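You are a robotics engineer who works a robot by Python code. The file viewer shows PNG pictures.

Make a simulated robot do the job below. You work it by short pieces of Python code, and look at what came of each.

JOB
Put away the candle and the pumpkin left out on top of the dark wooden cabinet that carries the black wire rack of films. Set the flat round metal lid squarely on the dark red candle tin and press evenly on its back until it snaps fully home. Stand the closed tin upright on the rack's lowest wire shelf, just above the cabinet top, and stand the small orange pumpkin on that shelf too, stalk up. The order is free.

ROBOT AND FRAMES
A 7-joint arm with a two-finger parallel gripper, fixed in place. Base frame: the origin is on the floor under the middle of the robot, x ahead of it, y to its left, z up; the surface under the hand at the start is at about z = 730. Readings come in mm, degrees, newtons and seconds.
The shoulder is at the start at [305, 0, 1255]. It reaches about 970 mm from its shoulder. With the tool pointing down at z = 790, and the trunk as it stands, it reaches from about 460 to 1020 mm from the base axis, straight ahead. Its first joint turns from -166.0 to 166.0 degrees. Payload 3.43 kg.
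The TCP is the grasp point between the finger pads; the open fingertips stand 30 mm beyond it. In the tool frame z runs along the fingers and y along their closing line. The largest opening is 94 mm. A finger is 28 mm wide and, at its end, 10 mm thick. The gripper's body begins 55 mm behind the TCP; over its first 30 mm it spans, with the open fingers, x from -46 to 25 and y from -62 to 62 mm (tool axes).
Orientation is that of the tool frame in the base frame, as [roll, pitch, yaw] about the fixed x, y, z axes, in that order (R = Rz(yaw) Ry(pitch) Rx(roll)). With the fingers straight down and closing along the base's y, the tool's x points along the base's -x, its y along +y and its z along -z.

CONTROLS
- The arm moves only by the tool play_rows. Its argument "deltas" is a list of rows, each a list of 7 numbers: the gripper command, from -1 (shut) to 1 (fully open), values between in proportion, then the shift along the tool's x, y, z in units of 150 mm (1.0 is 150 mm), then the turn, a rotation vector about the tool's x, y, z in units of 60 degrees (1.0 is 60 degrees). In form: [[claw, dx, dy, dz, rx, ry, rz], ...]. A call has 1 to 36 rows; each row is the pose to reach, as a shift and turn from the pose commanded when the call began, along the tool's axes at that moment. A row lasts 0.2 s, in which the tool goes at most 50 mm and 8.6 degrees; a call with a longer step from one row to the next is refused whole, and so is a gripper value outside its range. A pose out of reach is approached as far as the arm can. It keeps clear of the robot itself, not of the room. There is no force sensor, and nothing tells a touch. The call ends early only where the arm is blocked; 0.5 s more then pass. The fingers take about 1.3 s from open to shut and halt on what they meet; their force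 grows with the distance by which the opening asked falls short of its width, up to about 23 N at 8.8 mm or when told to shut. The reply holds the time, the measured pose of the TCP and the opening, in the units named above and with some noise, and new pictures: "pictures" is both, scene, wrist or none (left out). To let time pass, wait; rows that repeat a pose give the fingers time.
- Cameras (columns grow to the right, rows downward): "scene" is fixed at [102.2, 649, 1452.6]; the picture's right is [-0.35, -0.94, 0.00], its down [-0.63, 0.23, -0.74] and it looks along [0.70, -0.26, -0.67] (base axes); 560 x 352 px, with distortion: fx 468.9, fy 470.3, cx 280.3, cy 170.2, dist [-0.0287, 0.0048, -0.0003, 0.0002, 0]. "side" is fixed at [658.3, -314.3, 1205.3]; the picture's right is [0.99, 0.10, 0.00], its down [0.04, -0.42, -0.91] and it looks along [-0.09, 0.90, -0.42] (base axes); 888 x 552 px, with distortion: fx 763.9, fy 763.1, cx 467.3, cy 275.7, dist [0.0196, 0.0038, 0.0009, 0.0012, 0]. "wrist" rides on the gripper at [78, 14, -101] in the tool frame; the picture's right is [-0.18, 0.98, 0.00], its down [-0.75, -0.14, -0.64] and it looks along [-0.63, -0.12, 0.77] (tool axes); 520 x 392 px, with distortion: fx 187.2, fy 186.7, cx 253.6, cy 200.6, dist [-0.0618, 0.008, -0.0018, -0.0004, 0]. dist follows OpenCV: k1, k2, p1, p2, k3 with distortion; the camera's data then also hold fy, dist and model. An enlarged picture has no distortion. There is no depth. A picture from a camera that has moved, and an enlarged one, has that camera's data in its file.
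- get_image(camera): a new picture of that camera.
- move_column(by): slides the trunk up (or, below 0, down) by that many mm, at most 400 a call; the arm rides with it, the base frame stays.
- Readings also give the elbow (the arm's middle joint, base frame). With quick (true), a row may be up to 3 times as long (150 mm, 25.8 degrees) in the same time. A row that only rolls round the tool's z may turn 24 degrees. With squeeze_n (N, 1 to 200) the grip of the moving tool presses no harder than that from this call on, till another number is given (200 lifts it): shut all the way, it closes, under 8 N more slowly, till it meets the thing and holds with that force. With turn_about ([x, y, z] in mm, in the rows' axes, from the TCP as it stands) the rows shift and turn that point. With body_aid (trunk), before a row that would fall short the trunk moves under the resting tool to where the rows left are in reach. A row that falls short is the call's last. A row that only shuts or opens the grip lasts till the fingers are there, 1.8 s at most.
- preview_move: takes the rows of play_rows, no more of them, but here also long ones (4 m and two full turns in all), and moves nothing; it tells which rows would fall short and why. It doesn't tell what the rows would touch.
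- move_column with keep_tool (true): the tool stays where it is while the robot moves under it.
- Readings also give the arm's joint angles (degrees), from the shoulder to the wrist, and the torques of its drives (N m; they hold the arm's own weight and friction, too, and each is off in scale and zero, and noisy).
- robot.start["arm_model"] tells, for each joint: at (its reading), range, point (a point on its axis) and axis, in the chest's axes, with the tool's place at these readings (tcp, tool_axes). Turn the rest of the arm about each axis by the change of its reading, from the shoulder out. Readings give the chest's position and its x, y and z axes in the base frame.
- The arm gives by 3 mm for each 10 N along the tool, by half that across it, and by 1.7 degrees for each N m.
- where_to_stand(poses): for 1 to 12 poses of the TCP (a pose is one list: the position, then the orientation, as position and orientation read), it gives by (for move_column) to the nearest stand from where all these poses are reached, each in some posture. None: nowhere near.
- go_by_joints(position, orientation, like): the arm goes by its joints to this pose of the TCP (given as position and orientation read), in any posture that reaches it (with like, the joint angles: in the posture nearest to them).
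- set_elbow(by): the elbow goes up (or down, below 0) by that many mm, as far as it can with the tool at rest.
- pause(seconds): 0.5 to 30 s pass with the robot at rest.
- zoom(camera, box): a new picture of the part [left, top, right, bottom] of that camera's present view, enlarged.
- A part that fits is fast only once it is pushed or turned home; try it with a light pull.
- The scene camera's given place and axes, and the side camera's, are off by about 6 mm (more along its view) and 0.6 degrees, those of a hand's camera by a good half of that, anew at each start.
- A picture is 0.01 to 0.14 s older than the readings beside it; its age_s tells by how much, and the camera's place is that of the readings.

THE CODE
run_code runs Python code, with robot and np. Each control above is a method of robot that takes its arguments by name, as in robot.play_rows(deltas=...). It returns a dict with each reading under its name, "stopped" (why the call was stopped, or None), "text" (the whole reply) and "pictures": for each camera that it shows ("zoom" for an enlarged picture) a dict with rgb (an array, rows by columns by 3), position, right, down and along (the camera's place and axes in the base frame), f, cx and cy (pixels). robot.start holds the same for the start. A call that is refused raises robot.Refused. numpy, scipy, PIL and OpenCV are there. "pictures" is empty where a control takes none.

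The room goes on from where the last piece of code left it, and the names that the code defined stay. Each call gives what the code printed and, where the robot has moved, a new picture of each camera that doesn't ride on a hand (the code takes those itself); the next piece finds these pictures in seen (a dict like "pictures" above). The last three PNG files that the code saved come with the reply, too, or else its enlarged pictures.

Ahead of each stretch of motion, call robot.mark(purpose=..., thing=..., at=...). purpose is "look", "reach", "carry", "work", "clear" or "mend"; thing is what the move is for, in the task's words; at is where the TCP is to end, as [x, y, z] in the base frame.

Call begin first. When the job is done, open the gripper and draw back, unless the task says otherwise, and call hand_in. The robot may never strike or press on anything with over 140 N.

Request:
begin()

```text
The code runs in /workdir/runs/start0.
time_s: 0.0
position: [616.1, 324.2, 1092.1]
orientation: [-179.8, -0.1, -180.0]
gripper_width: 93.8
joint angles: [-96.8, 73.1, 70.2, 119.8, -84.3, -115.2, -18.7]
joint torques: [-1.31, 20.92, -9.74, 1.65, -0.03, -0.11, -0.06]
elbow: [294.7, 393.6, 1146.9]
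trunk travel left (down, up): [-370.0, 120.0]
chest position: [306.2, 1.7, 1252.6]
chest axes: [[1.0, -0.0002, -0.0012], [0.0002, 1.0, -0.0011], [0.0012, 0.0011, 1.0]]
at 0 s; pictures: scene, side
```

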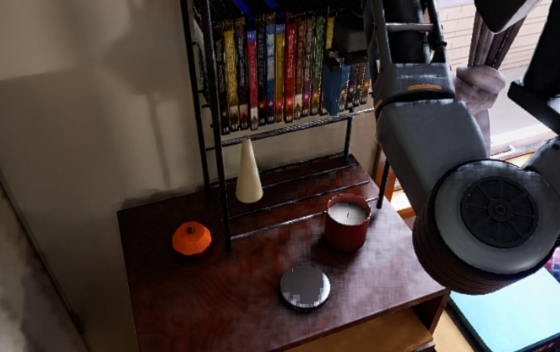

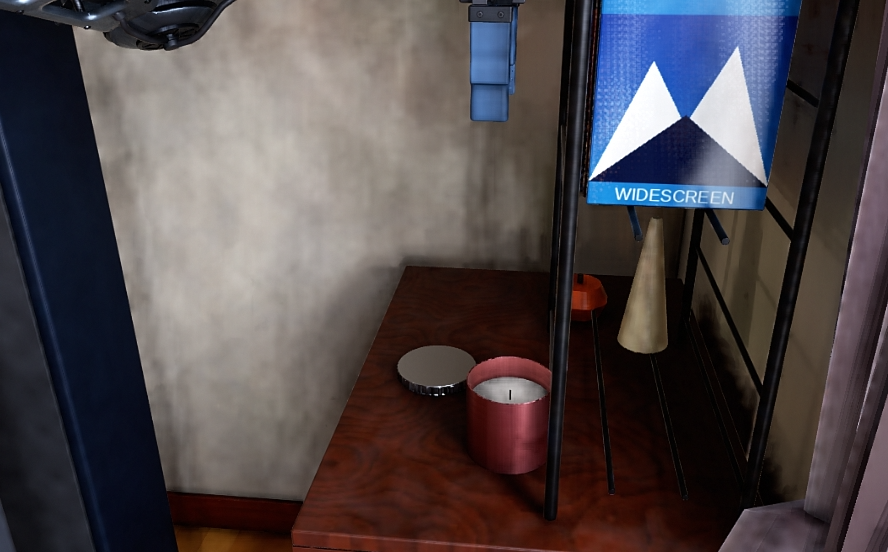

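```python
import json
from PIL import Image
print(robot.start.keys())
print(robot.start['text'])
print(robot.start['arm_model'])
for k,v in robot.start['pictures'].items():
    print(k,{a:b for a,b in v.items() if a!='rgb'})
def save(p,name,scale=1):
    im=Image.fromarray(p['rgb'])
    if scale!=1: im=im.resize((int(im.width*scale),int(im.height*scale)),Image.LANCZOS)
    im.save(name)
w=robot.get_image(camera='wrist')
print(w['text'])
W0=w['pictures']['wrist']
print({a:b for a,b in W0.items() if a!='rgb'})
save(W0,'w0.png',2)
save(robot.start['pictures']['scene'],'s0.png',2.5)
```

```text
dict_keys(['stopped', 'text', 'time_s', 'position', 'orientation', 'gripper_width', 'joint angles', 'joint torques', 'elbow', 'trunk travel left (down, up)', 'chest position', 'chest axes', 'pictures', 'arm_model'])
time_s: 0.0
position: [616.1, 324.2, 1092.1]
orientation: [-179.8, -0.1, -180.0]
gripper_width: 93.8
joint angles: [-96.8, 73.1, 70.2, 119.8, -84.3, -115.2, -18.7]
joint torques: [-1.31, 20.92, -9.74, 1.65, -0.03, -0.11, -0.06]
elbow: [294.7, 393.6, 1146.9]
trunk travel left (down, up): [-370.0, 120.0]
chest position: [306.2, 1.7, 1252.6]
chest axes: [[1.0, -0.0002, -0.0012], [0.0002, 1.0, -0.0011], [0.0012, 0.0011, 1.0]]
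{'at': [-96.84, 73.14, 70.21, 119.81, -84.26, -115.18, -18.75], 'range': [[-164.0, 164.0], [-84.0, 124.0], [-147.0, 147.0], [2.0, 147.0], [-164.0, 164.0], [-115.0, 115.0], [-172.0, 172.0]], 'point': [[-1.7, -1.5, 101.2], [-1.5, -1.4, 1.2], [-15.3, 113.4, -33.7], [-11.3, 389.6, -102.5], [100.7, 392.6, -57.3], [308.7, 321.9, 46.2], [308.8, 322.0, -23.8]], 'axis': [[0.0012, 0.0011, -1.0], [0.9929, 0.1191, 0.0014], [-0.1136, 0.9506, -0.289], [0.3697, -0.2296, -0.9003], [0.8566, -0.2911, 0.426], [-0.3211, -0.947, -0.0014], [0.001, 0.0011, -1.0]], 'slides': [False, False, False, False, False, False, False], 'tcp': [308.9, 322.1, -158.8], 'tool_axes': [[-1.0, -0.0002, -0.001], [-0.0002, 1.0, 0.0011], [0.001, 0.0011, -1.0]]}
scene {'position': array([ 102.2,  649. , 1452.6]), 'right': array([-0.3474, -0.9377,  0.    ]), 'down': array([-0.6277,  0.2326, -0.7429]), 'along': array([ 0.6966, -0.2581, -0.6694]), 'f': 468.9, 'cx': 280.3, 'cy': 170.2, 'fy': 470.3, 'dist': array([-0.0287,  0.0048, -0.0003,  0.0002,  0.    ]), 'model': 'radial', 'age_s': 0.107}
wrist {'position': array([ 537.6,  339.5, 1193.6]), 'right': array([ 0.1838,  0.983 , -0.0011]), 'down': array([ 0.7542, -0.1403,  0.6415]), 'along': array([ 0.6304, -0.1188, -0.7671]), 'f': 187.2, 'cx': 253.6, 'cy': 200.6, 'fy': 186.7, 'dist': array([-0.0618,  0.008 , -0.0018, -0.0004,  0.    ]), 'model': 'radial', 'age_s': 0.02}
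side {'position': array([ 658.3, -314.3, 1205.3]), 'right': array([0.9949, 0.1012, 0.    ]), 'down': array([ 0.0424, -0.417 , -0.9079]), 'along': array([-0.0918,  0.9032, -0.4192]), 'f': 763.9, 'cx': 467.3, 'cy': 275.7, 'fy': 763.1, 'dist': array([0.0196, 0.0038, 0.0009, 0.0012, 0.    ]), 'model': 'radial', 'age_s': 0.082}
taken
{'position': array([ 537.6,  339.5, 1193.6]), 'right': array([ 0.1838,  0.983 , -0.0011]), 'down': array([ 0.7542, -0.1403,  0.6415]), 'along': array([ 0.6304, -0.1188, -0.7671]), 'f': 187.2, 'cx': 253.6, 'cy': 200.6, 'fy': 186.7, 'dist': array([-0.0618,  0.008 , -0.0018, -0.0004,  0.    ]), 'model': 'radial', 'age_s': 0.02}
at 0 s; pictures: w0.png, s0.png
```

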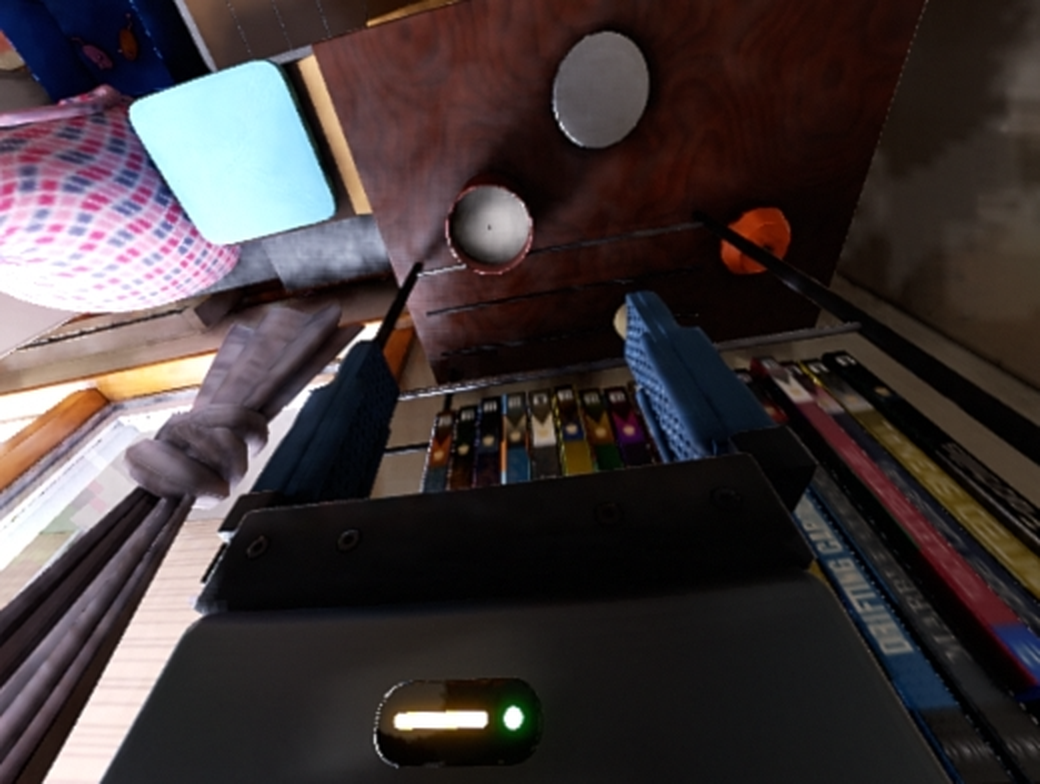

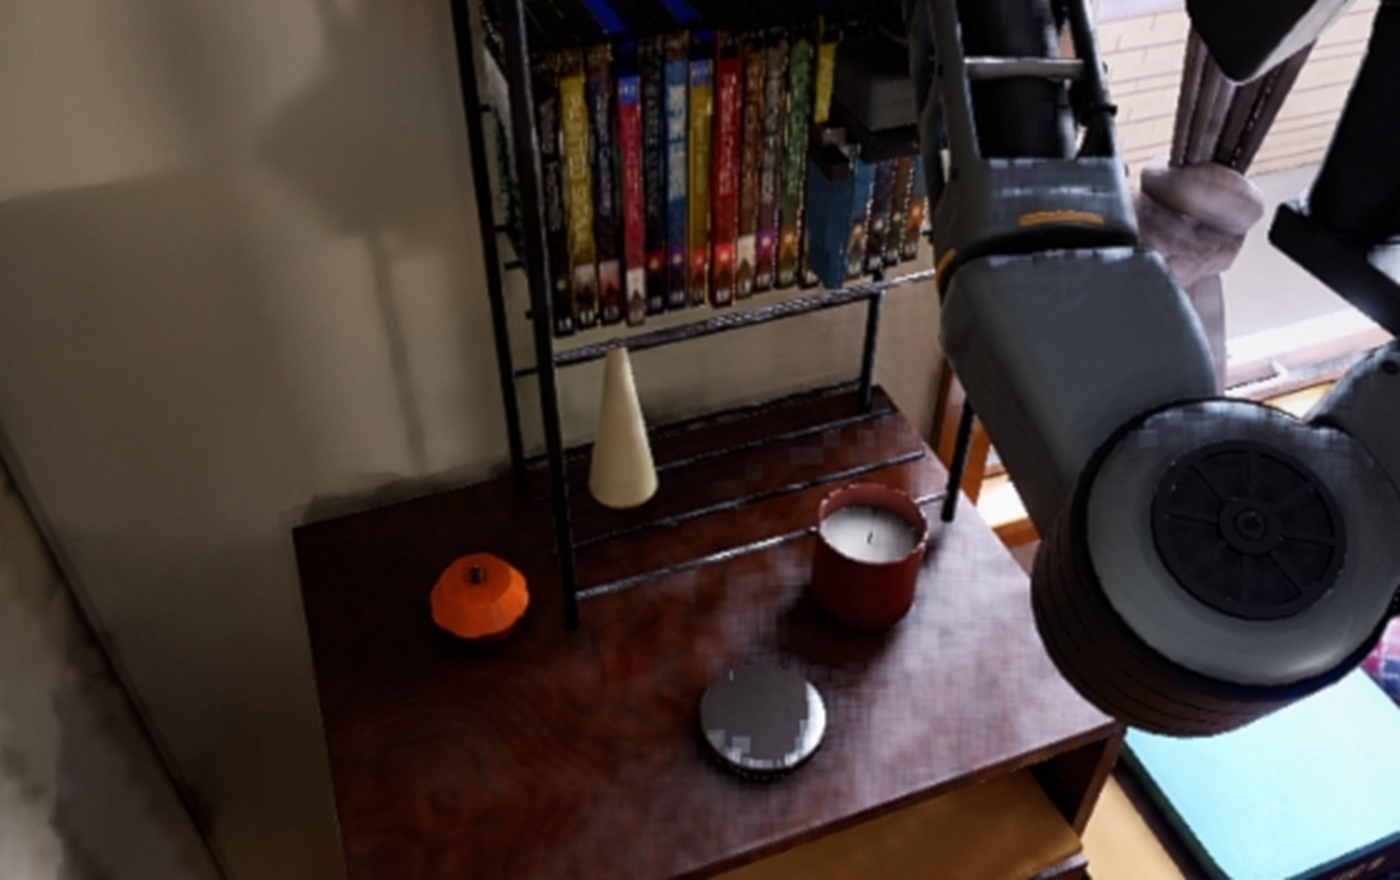

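```python
Z={}
def zoom(cam,box,name,gain=1.0):
    r=robot.zoom(camera=cam,box=box)
    p=r['pictures']['zoom']
    Z[name]=p
    a=p['rgb']
    if gain!=1.0:
        a=(255*(a/255.0)**(1/gain)).astype(np.uint8)
    Image.fromarray(a).save(name+'.png')
    print(name,a.shape,{a:b for a,b in p.items() if a!='rgb'})
    return p
zoom('scene',[190,110,400,260],'a',1.6)
zoom('side',[380,190,800,540],'b',1.6)
zoom('wrist',[170,0,430,200],'c',1.6)
```

```text
a (350, 560, 3) {'position': array([ 102.2,  649. , 1452.6]), 'right': array([-0.3474, -0.9377,  0.    ]), 'down': array([-0.6277,  0.2326, -0.7429]), 'along': array([ 0.6966, -0.2581, -0.6694]), 'f': 1094.7, 'cx': 245.4, 'cy': 140.2, 'age_s': 0.107}
b (549, 888, 3) {'position': array([ 658.3, -314.3, 1205.3]), 'right': array([0.9949, 0.1012, 0.    ]), 'down': array([ 0.0424, -0.417 , -0.9079]), 'along': array([-0.0918,  0.9032, -0.4192]), 'f': 1200.8, 'cx': 252.4, 'cy': 134.8, 'age_s': 0.082}
c (392, 520, 3) {'position': array([ 537.6,  339.5, 1193.6]), 'right': array([ 0.1838,  0.983 , -0.0011]), 'down': array([ 0.7542, -0.1403,  0.6415]), 'along': array([ 0.6304, -0.1188, -0.7671]), 'f': 329.3, 'cx': 166.3, 'cy': 392.0, 'age_s': 0.02}
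at 0 s; pictures: a.png, b.png, c.png
```

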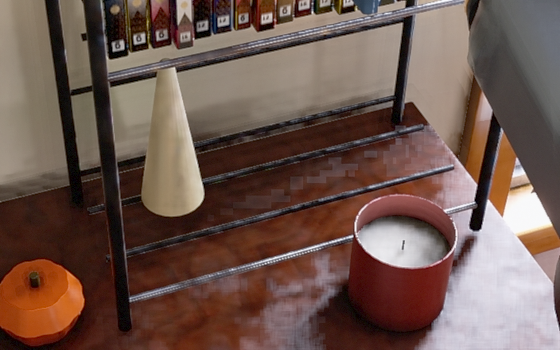

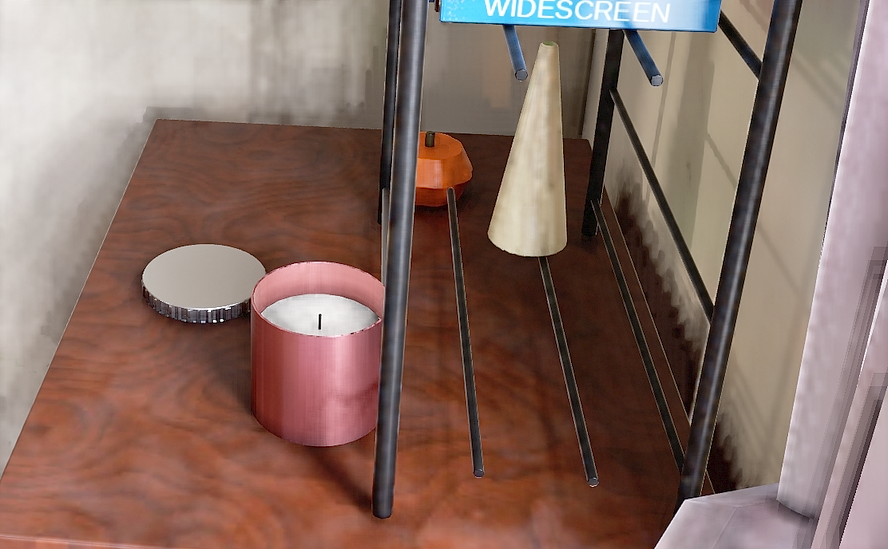

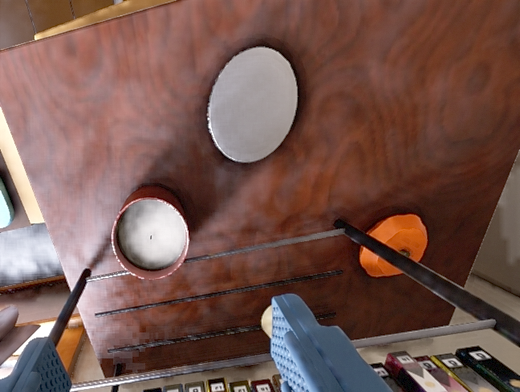

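```python
import cv2
from scipy.spatial.transform import Rotation as Rot
from scipy.optimize import least_squares
def ray(p,u,v):
    fy=p.get('fy',p['f'])
    if 'dist' in p:
        K=np.array([[p['f'],0,p['cx']],[0,fy,p['cy']],[0,0,1]])
        x,y=cv2.undistortPointsIter(np.array([[[u,v]]],float),K,np.array(p['dist'],float),None,None,(3,100,1e-9))[0,0]
    else:
        x,y=(u-p['cx'])/p['f'],(v-p['cy'])/fy
    d=x*p['right']+y*p['down']+p['along']
    return p['position'],d/np.linalg.norm(d)
def onz(p,u,v,z):
    o,d=ray(p,u,v); return o+d*(z-o[2])/d[2]
def proj(p,P):
    P=np.atleast_2d(np.array(P,float))-p['position']
    z=P@p['along']; x=P@p['right']/z; y=P@p['down']/z
    if 'dist' in p:
        k1,k2,p1,p2,k3=p['dist']; r2=x*x+y*y; s=1+k1*r2+k2*r2**2+k3*r2**3
        x,y=x*s+2*p1*x*y+p2*(r2+2*x*x),y*s+p1*(r2+2*y*y)+2*p2*x*y
    return np.stack([x*p['f']+p['cx'],y*p.get('fy',p['f'])+p['cy']],1)
def tri(*obs):
    A=np.zeros((3,3));b=np.zeros(3);rs=[]
    for p,u,v in obs:
        o,d=ray(p,u,v);M=np.eye(3)-np.outer(d,d);A+=M;b+=M@o;rs.append((o,M))
    X=np.linalg.solve(A,b)
    return X.round(1),[round(float(np.linalg.norm(M@(X-o))),1) for o,M in rs]
def show(name,scale=2,gain=1.6,pts=None,out=None,p=None):
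    p=p or Z[name]
    a=(255*(p['rgb']/255.0)**(1/gain)).astype(np.uint8)
    a=cv2.resize(a,None,fx=scale,fy=scale,interpolation=cv2.INTER_CUBIC)
    if pts is not None:
        for P,c in pts:
            for u,v in proj(p,P):
                if abs(u)<1e4 and abs(v)<1e4: cv2.circle(a,(int(round((u+.5)*scale-.5)),int(round((v+.5)*scale-.5))),1,c,-1)
    Image.fromarray(a).save((out or name)+'.png')
def zoom(cam,box,name,gain=1.6,scale=1):
    r=robot.zoom(camera=cam,box=box)
    p=r['pictures']['zoom']; Z[name]=p
    show(name,scale,gain)
    return p
print(tri((Z['a'],403,240),(Z['b'],320,314),(Z['c'],151,237)),'wick')
print(tri((Z['a'],476,229),(Z['b'],382,515),(Z['c'],86,271)),'front right foot')
print(tri((Z['a'],125,329),(Z['c'],340,222)),'front left foot')
print(tri((Z['a'],35,275),(Z['b'],431,133)),'stalk')
print(tri((Z['a'],166,62),(Z['b'],549,43)),'cone tip')
print(tri((Z['a'],452,168),(Z['b'],479,473),(Z['c'],96,314)),'wire2 end')
print(tri((Z['a'],423,127),(Z['b'],593,483),(Z['c'],107,349)),'wire3 end')
print(tri((Z['a'],107,258),(Z['b'],451,190),(Z['c'],341,271)),'wire2 left end')
print(tri((Z['a'],89,211),(Z['c'],336,315)),'wire3 left end')
print(tri((Z['a'],78,204),(Z['b'],590,234)),'rear left foot')
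zoom('side',[450,340,590,490],'tin_side',scale=1.3)
zoom('side',[385,325,495,410],'lid_side',scale=1.3)
zoom('side',[545,250,700,370],'pump_side',scale=1.3)
```

```text
(array([635.8, 309.2, 792.3]), [6.6, 3.8, 6.9]) wick
(array([677. , 206.8, 729.7]), [8.9, 3.6, 9.2]) front right foot
(array([683.3, 543.7, 715.2]), [1.7, 1.7]) front left foot
(array([711.4, 606.6, 783.3]), [4.4, 4.4]) stalk
(array([778. , 468.6, 915.9]), [5.2, 5.2]) cone tip
(array([727.9, 209.2, 761.9]), [8.6, 3.5, 8.4]) wire2 end
(array([787.9, 207.5, 761.8]), [8.6, 3.6, 8.5]) wire3 end
(array([728.8, 540.2, 762.4]), [5.7, 5.1, 5.9]) wire2 left end
(array([802.2, 542.6, 745.3]), [3.4, 3.4]) wire3 left end
(array([837.9, 546.7, 726.1]), [6.3, 6.3]) rear left foot
at 0 s; pictures: tin_side.png, lid_side.png, pump_side.png
```

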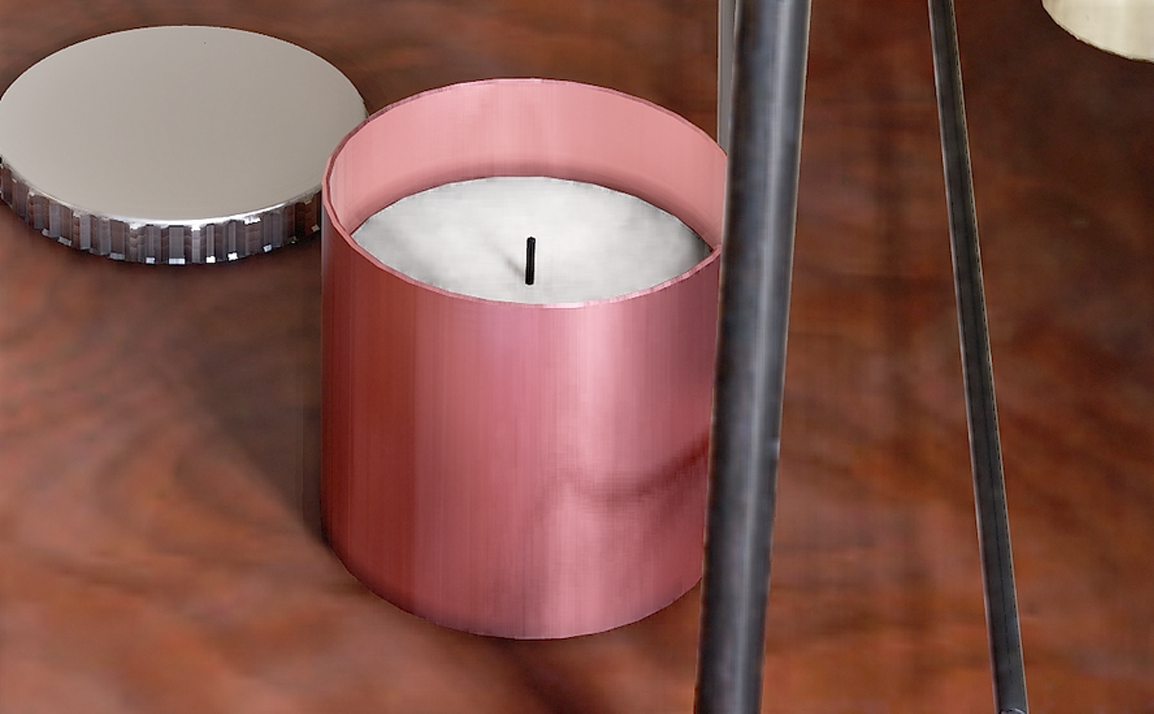

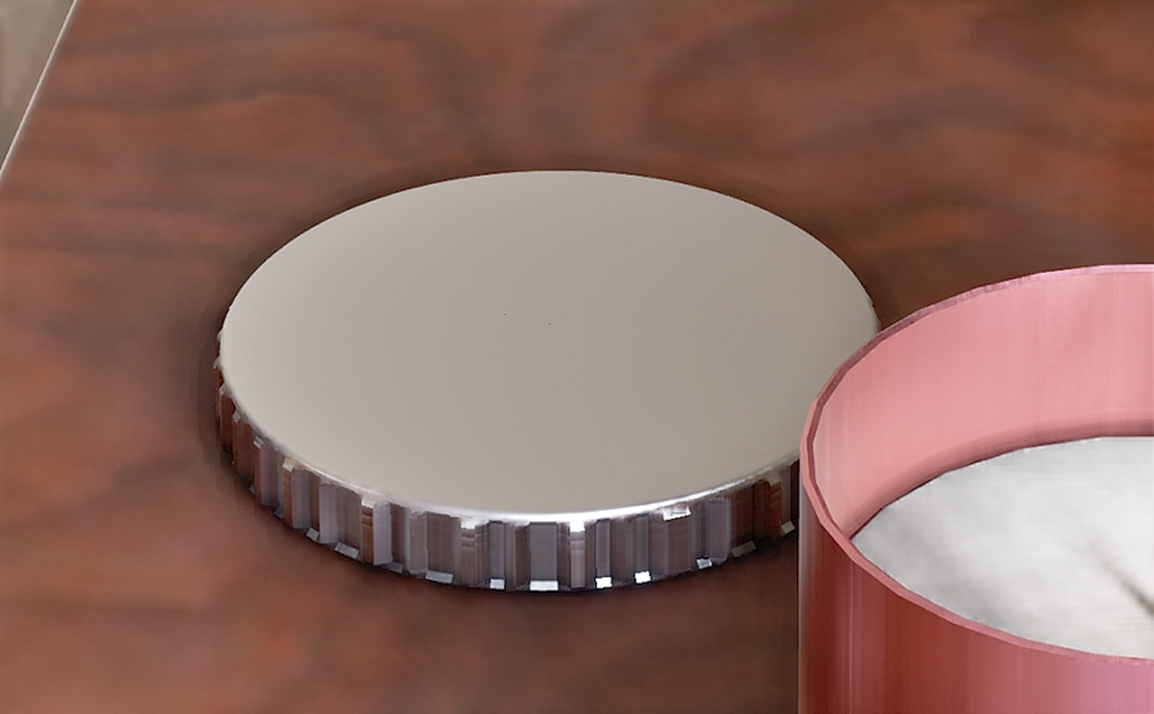

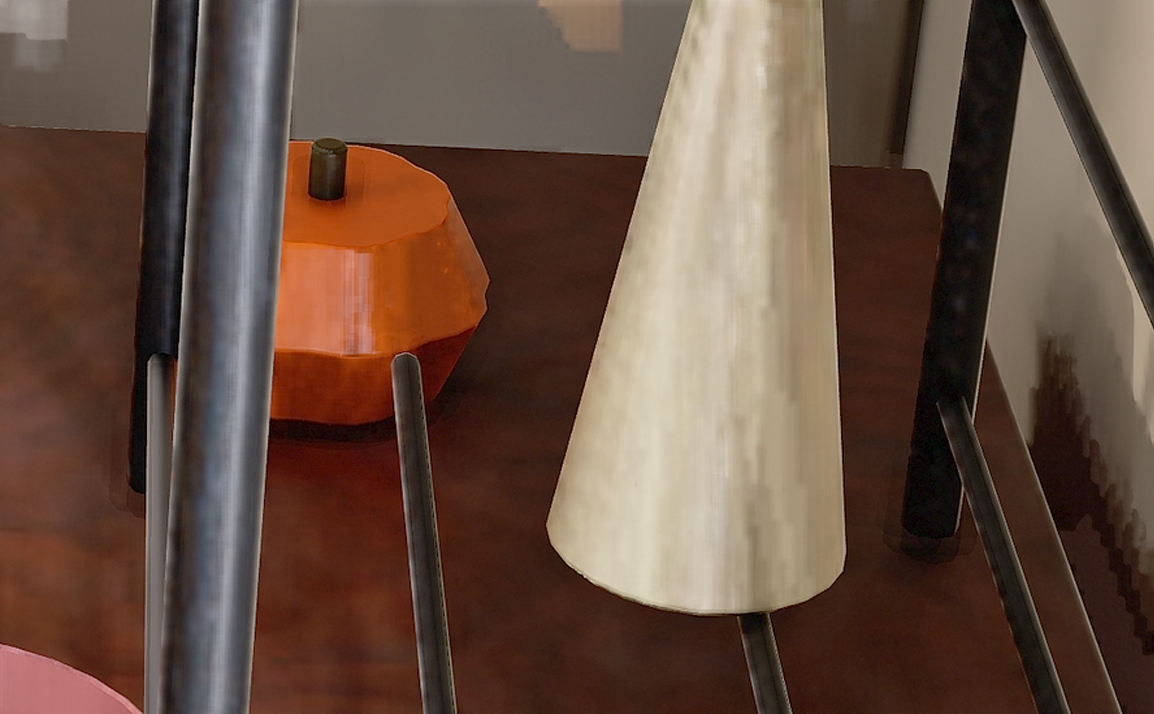

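```python
zoom('scene',[310,180,405,260],'tin_sc',scale=2)
zoom('scene',[258,255,352,315],'lid_sc',scale=2)
zoom('scene',[160,195,254,265],'pump_sc',scale=2)
```

```text
at 0 s; pictures: tin_sc.png, lid_sc.png, pump_sc.png
```

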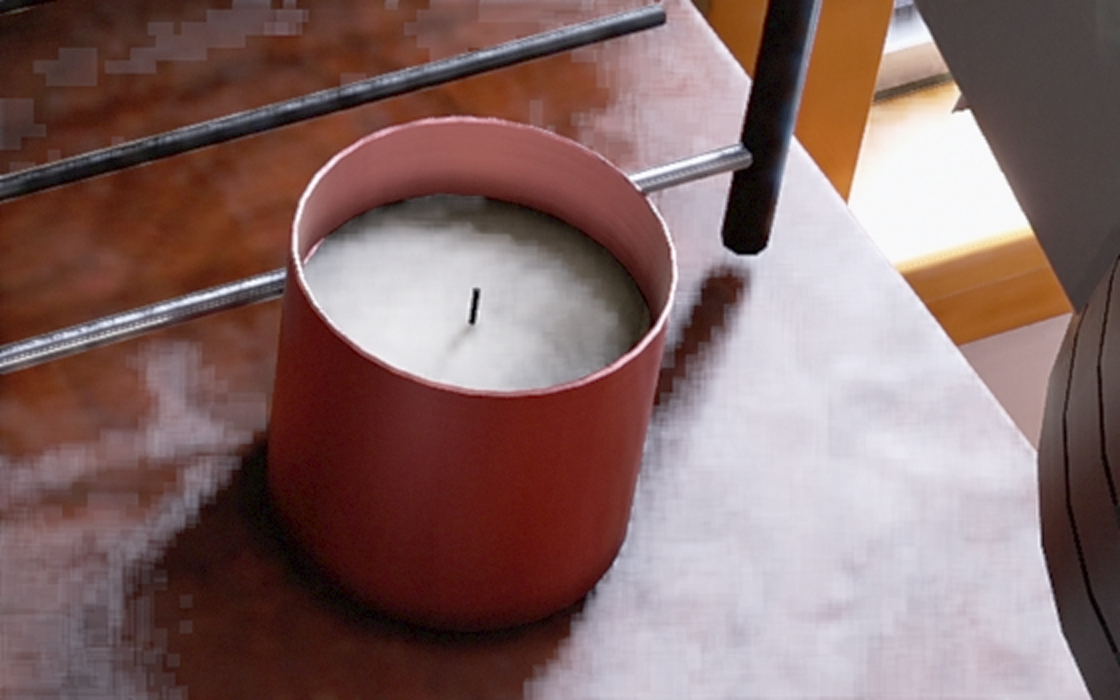

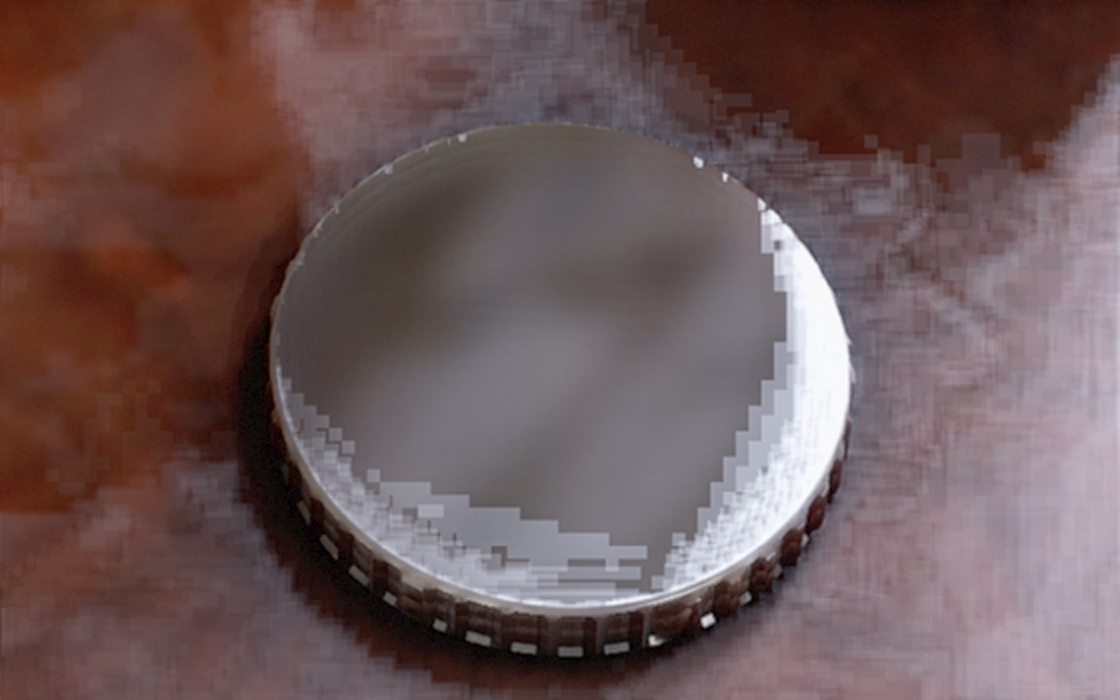

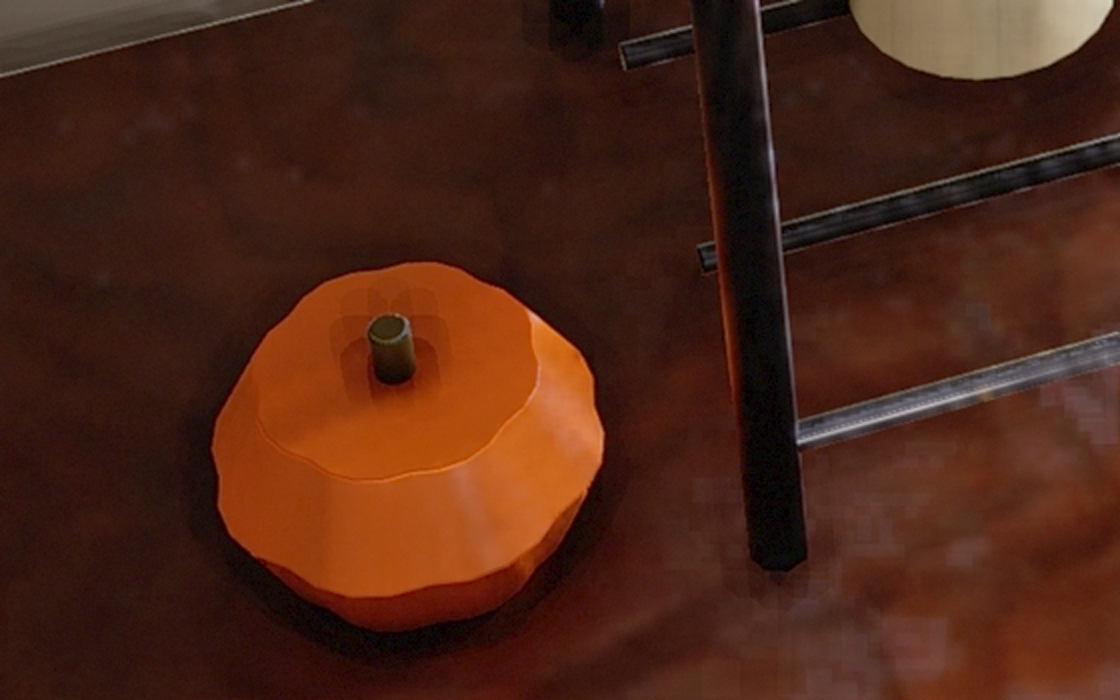

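```python
zoom('wrist',[195,80,295,185],'tin_w',scale=2)
zoom('wrist',[258,10,344,80],'lid_w',scale=2)
zoom('wrist',[325,85,425,170],'pump_w',scale=2)
```

```text
at 0 s; pictures: tin_w.png, lid_w.png, pump_w.png
```

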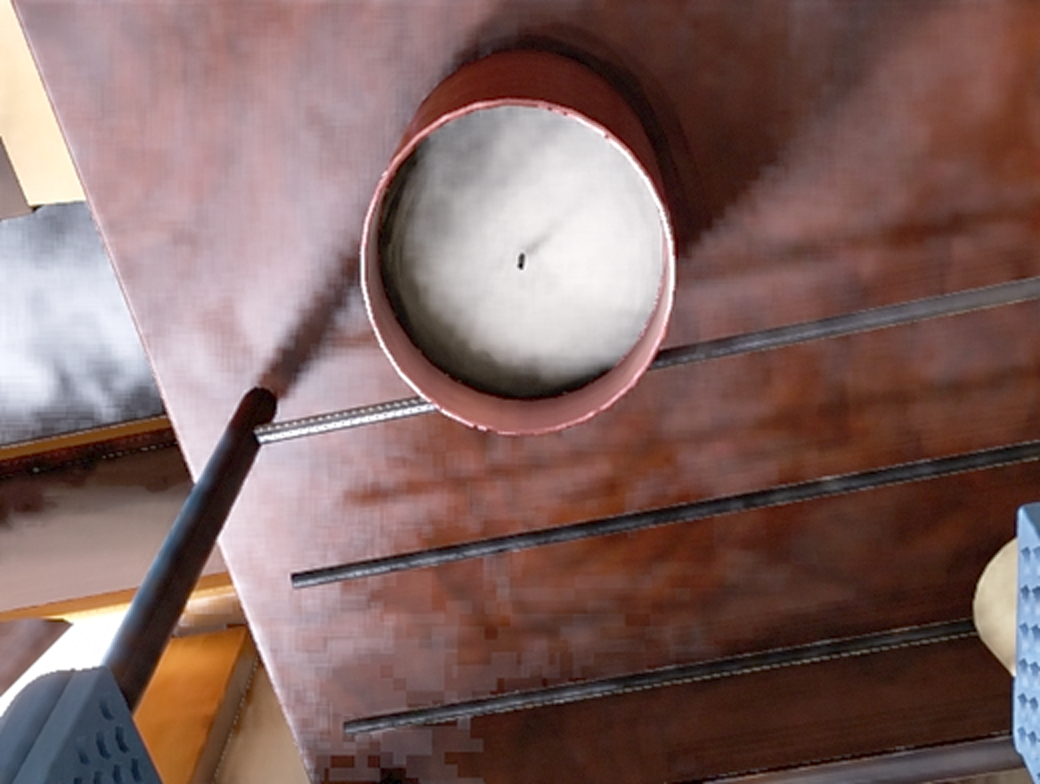

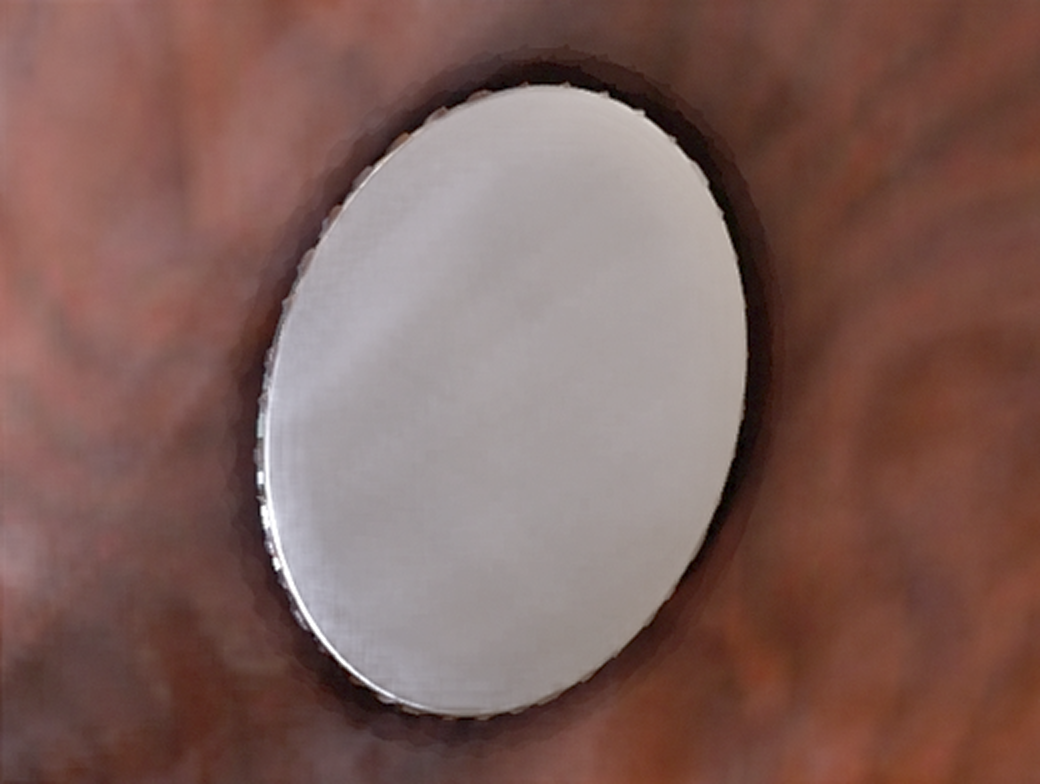

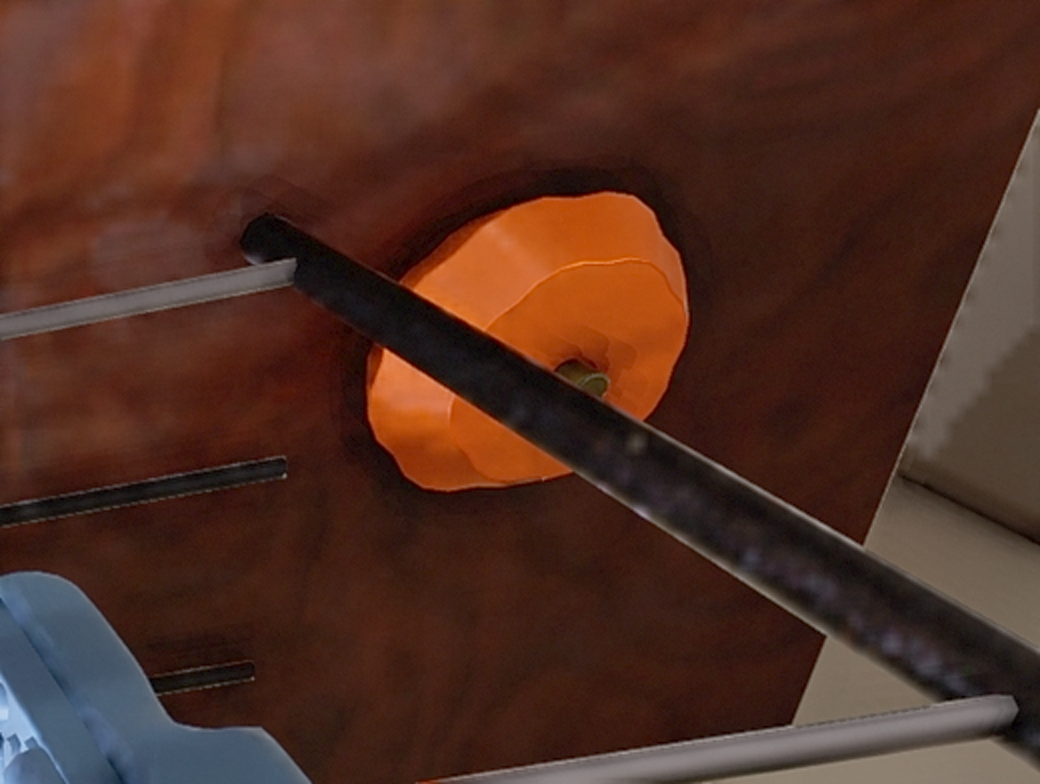

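```python
zoom('side',[425,0,573,135],'fing_side',scale=1.3)
zoom('side',[535,440,770,540],'ends_side',scale=1.3)
zoom('side',[535,150,800,290],'upper_side',scale=1.3)
```

```text
at 0 s; pictures: fing_side.png, ends_side.png, upper_side.png
```

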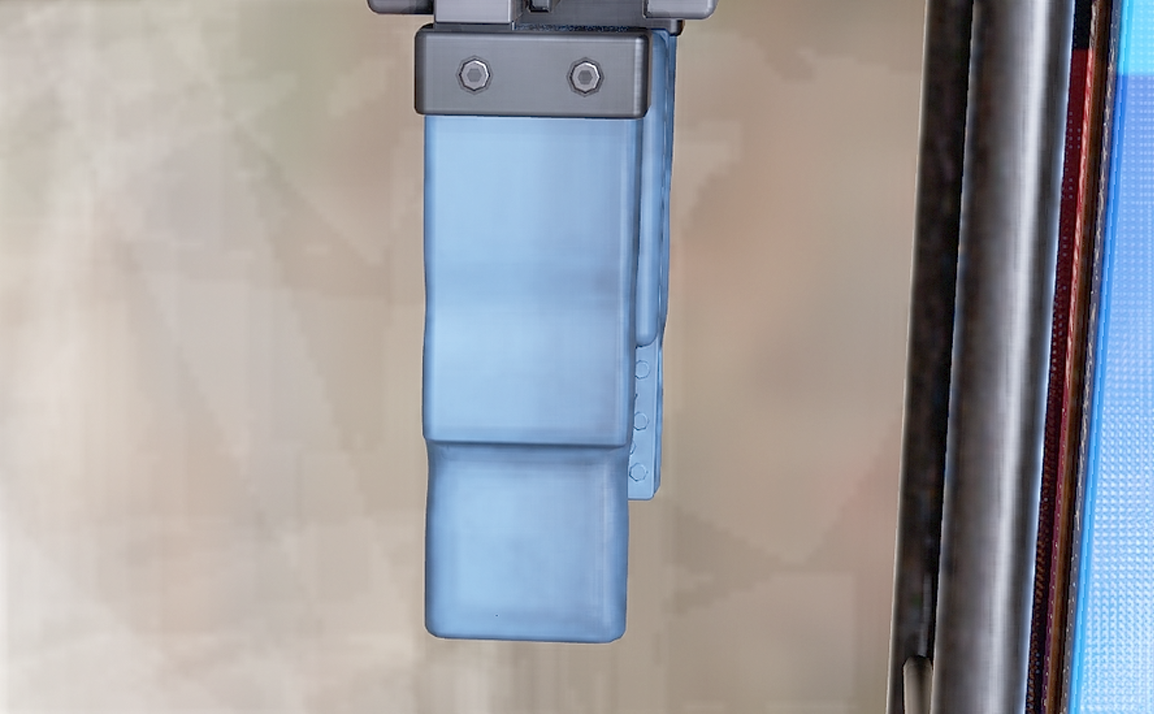

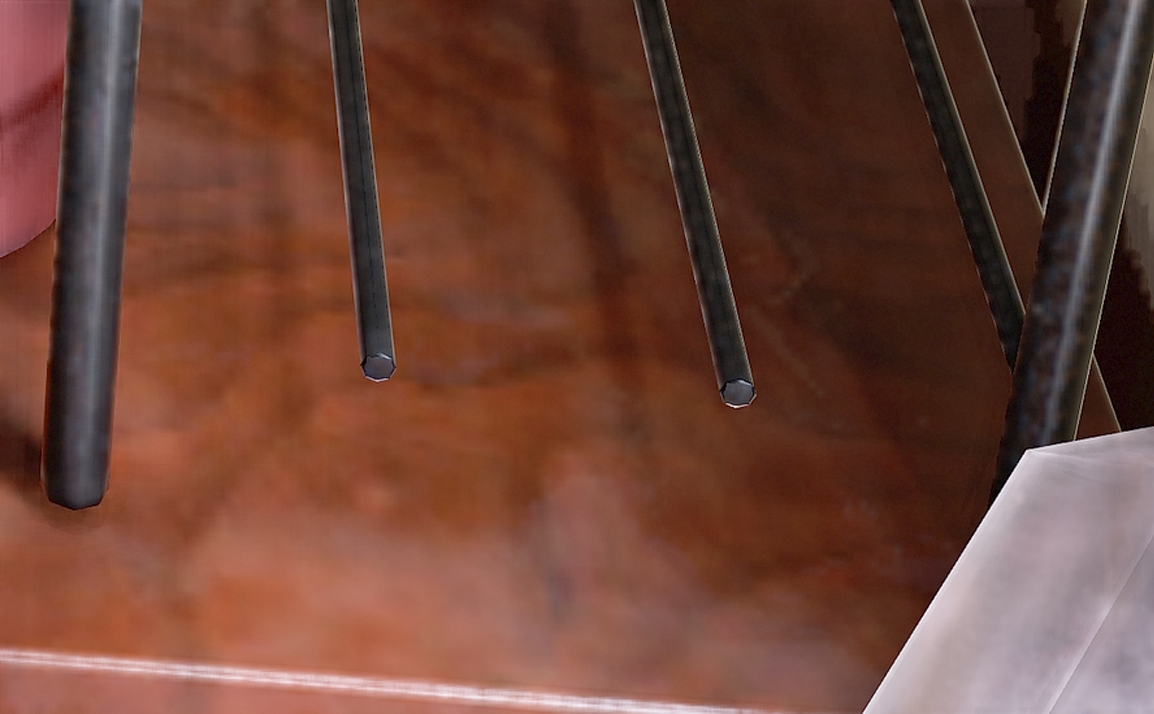

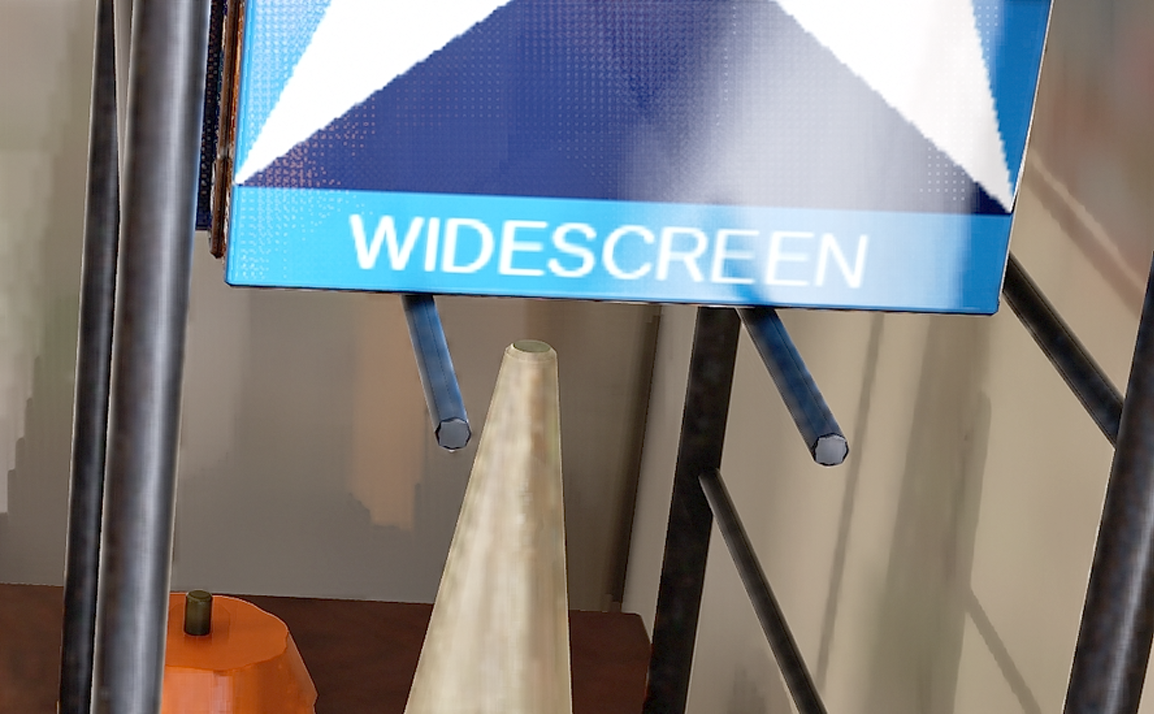

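```python
zoom('scene',[295,40,400,130],'fing_sc',scale=2)
zoom('scene',[310,130,404,190],'ends_sc',scale=2)
zoom('scene',[180,110,300,200],'upper_sc',scale=2)
```

```text
at 0 s; pictures: fing_sc.png, ends_sc.png, upper_sc.png
```

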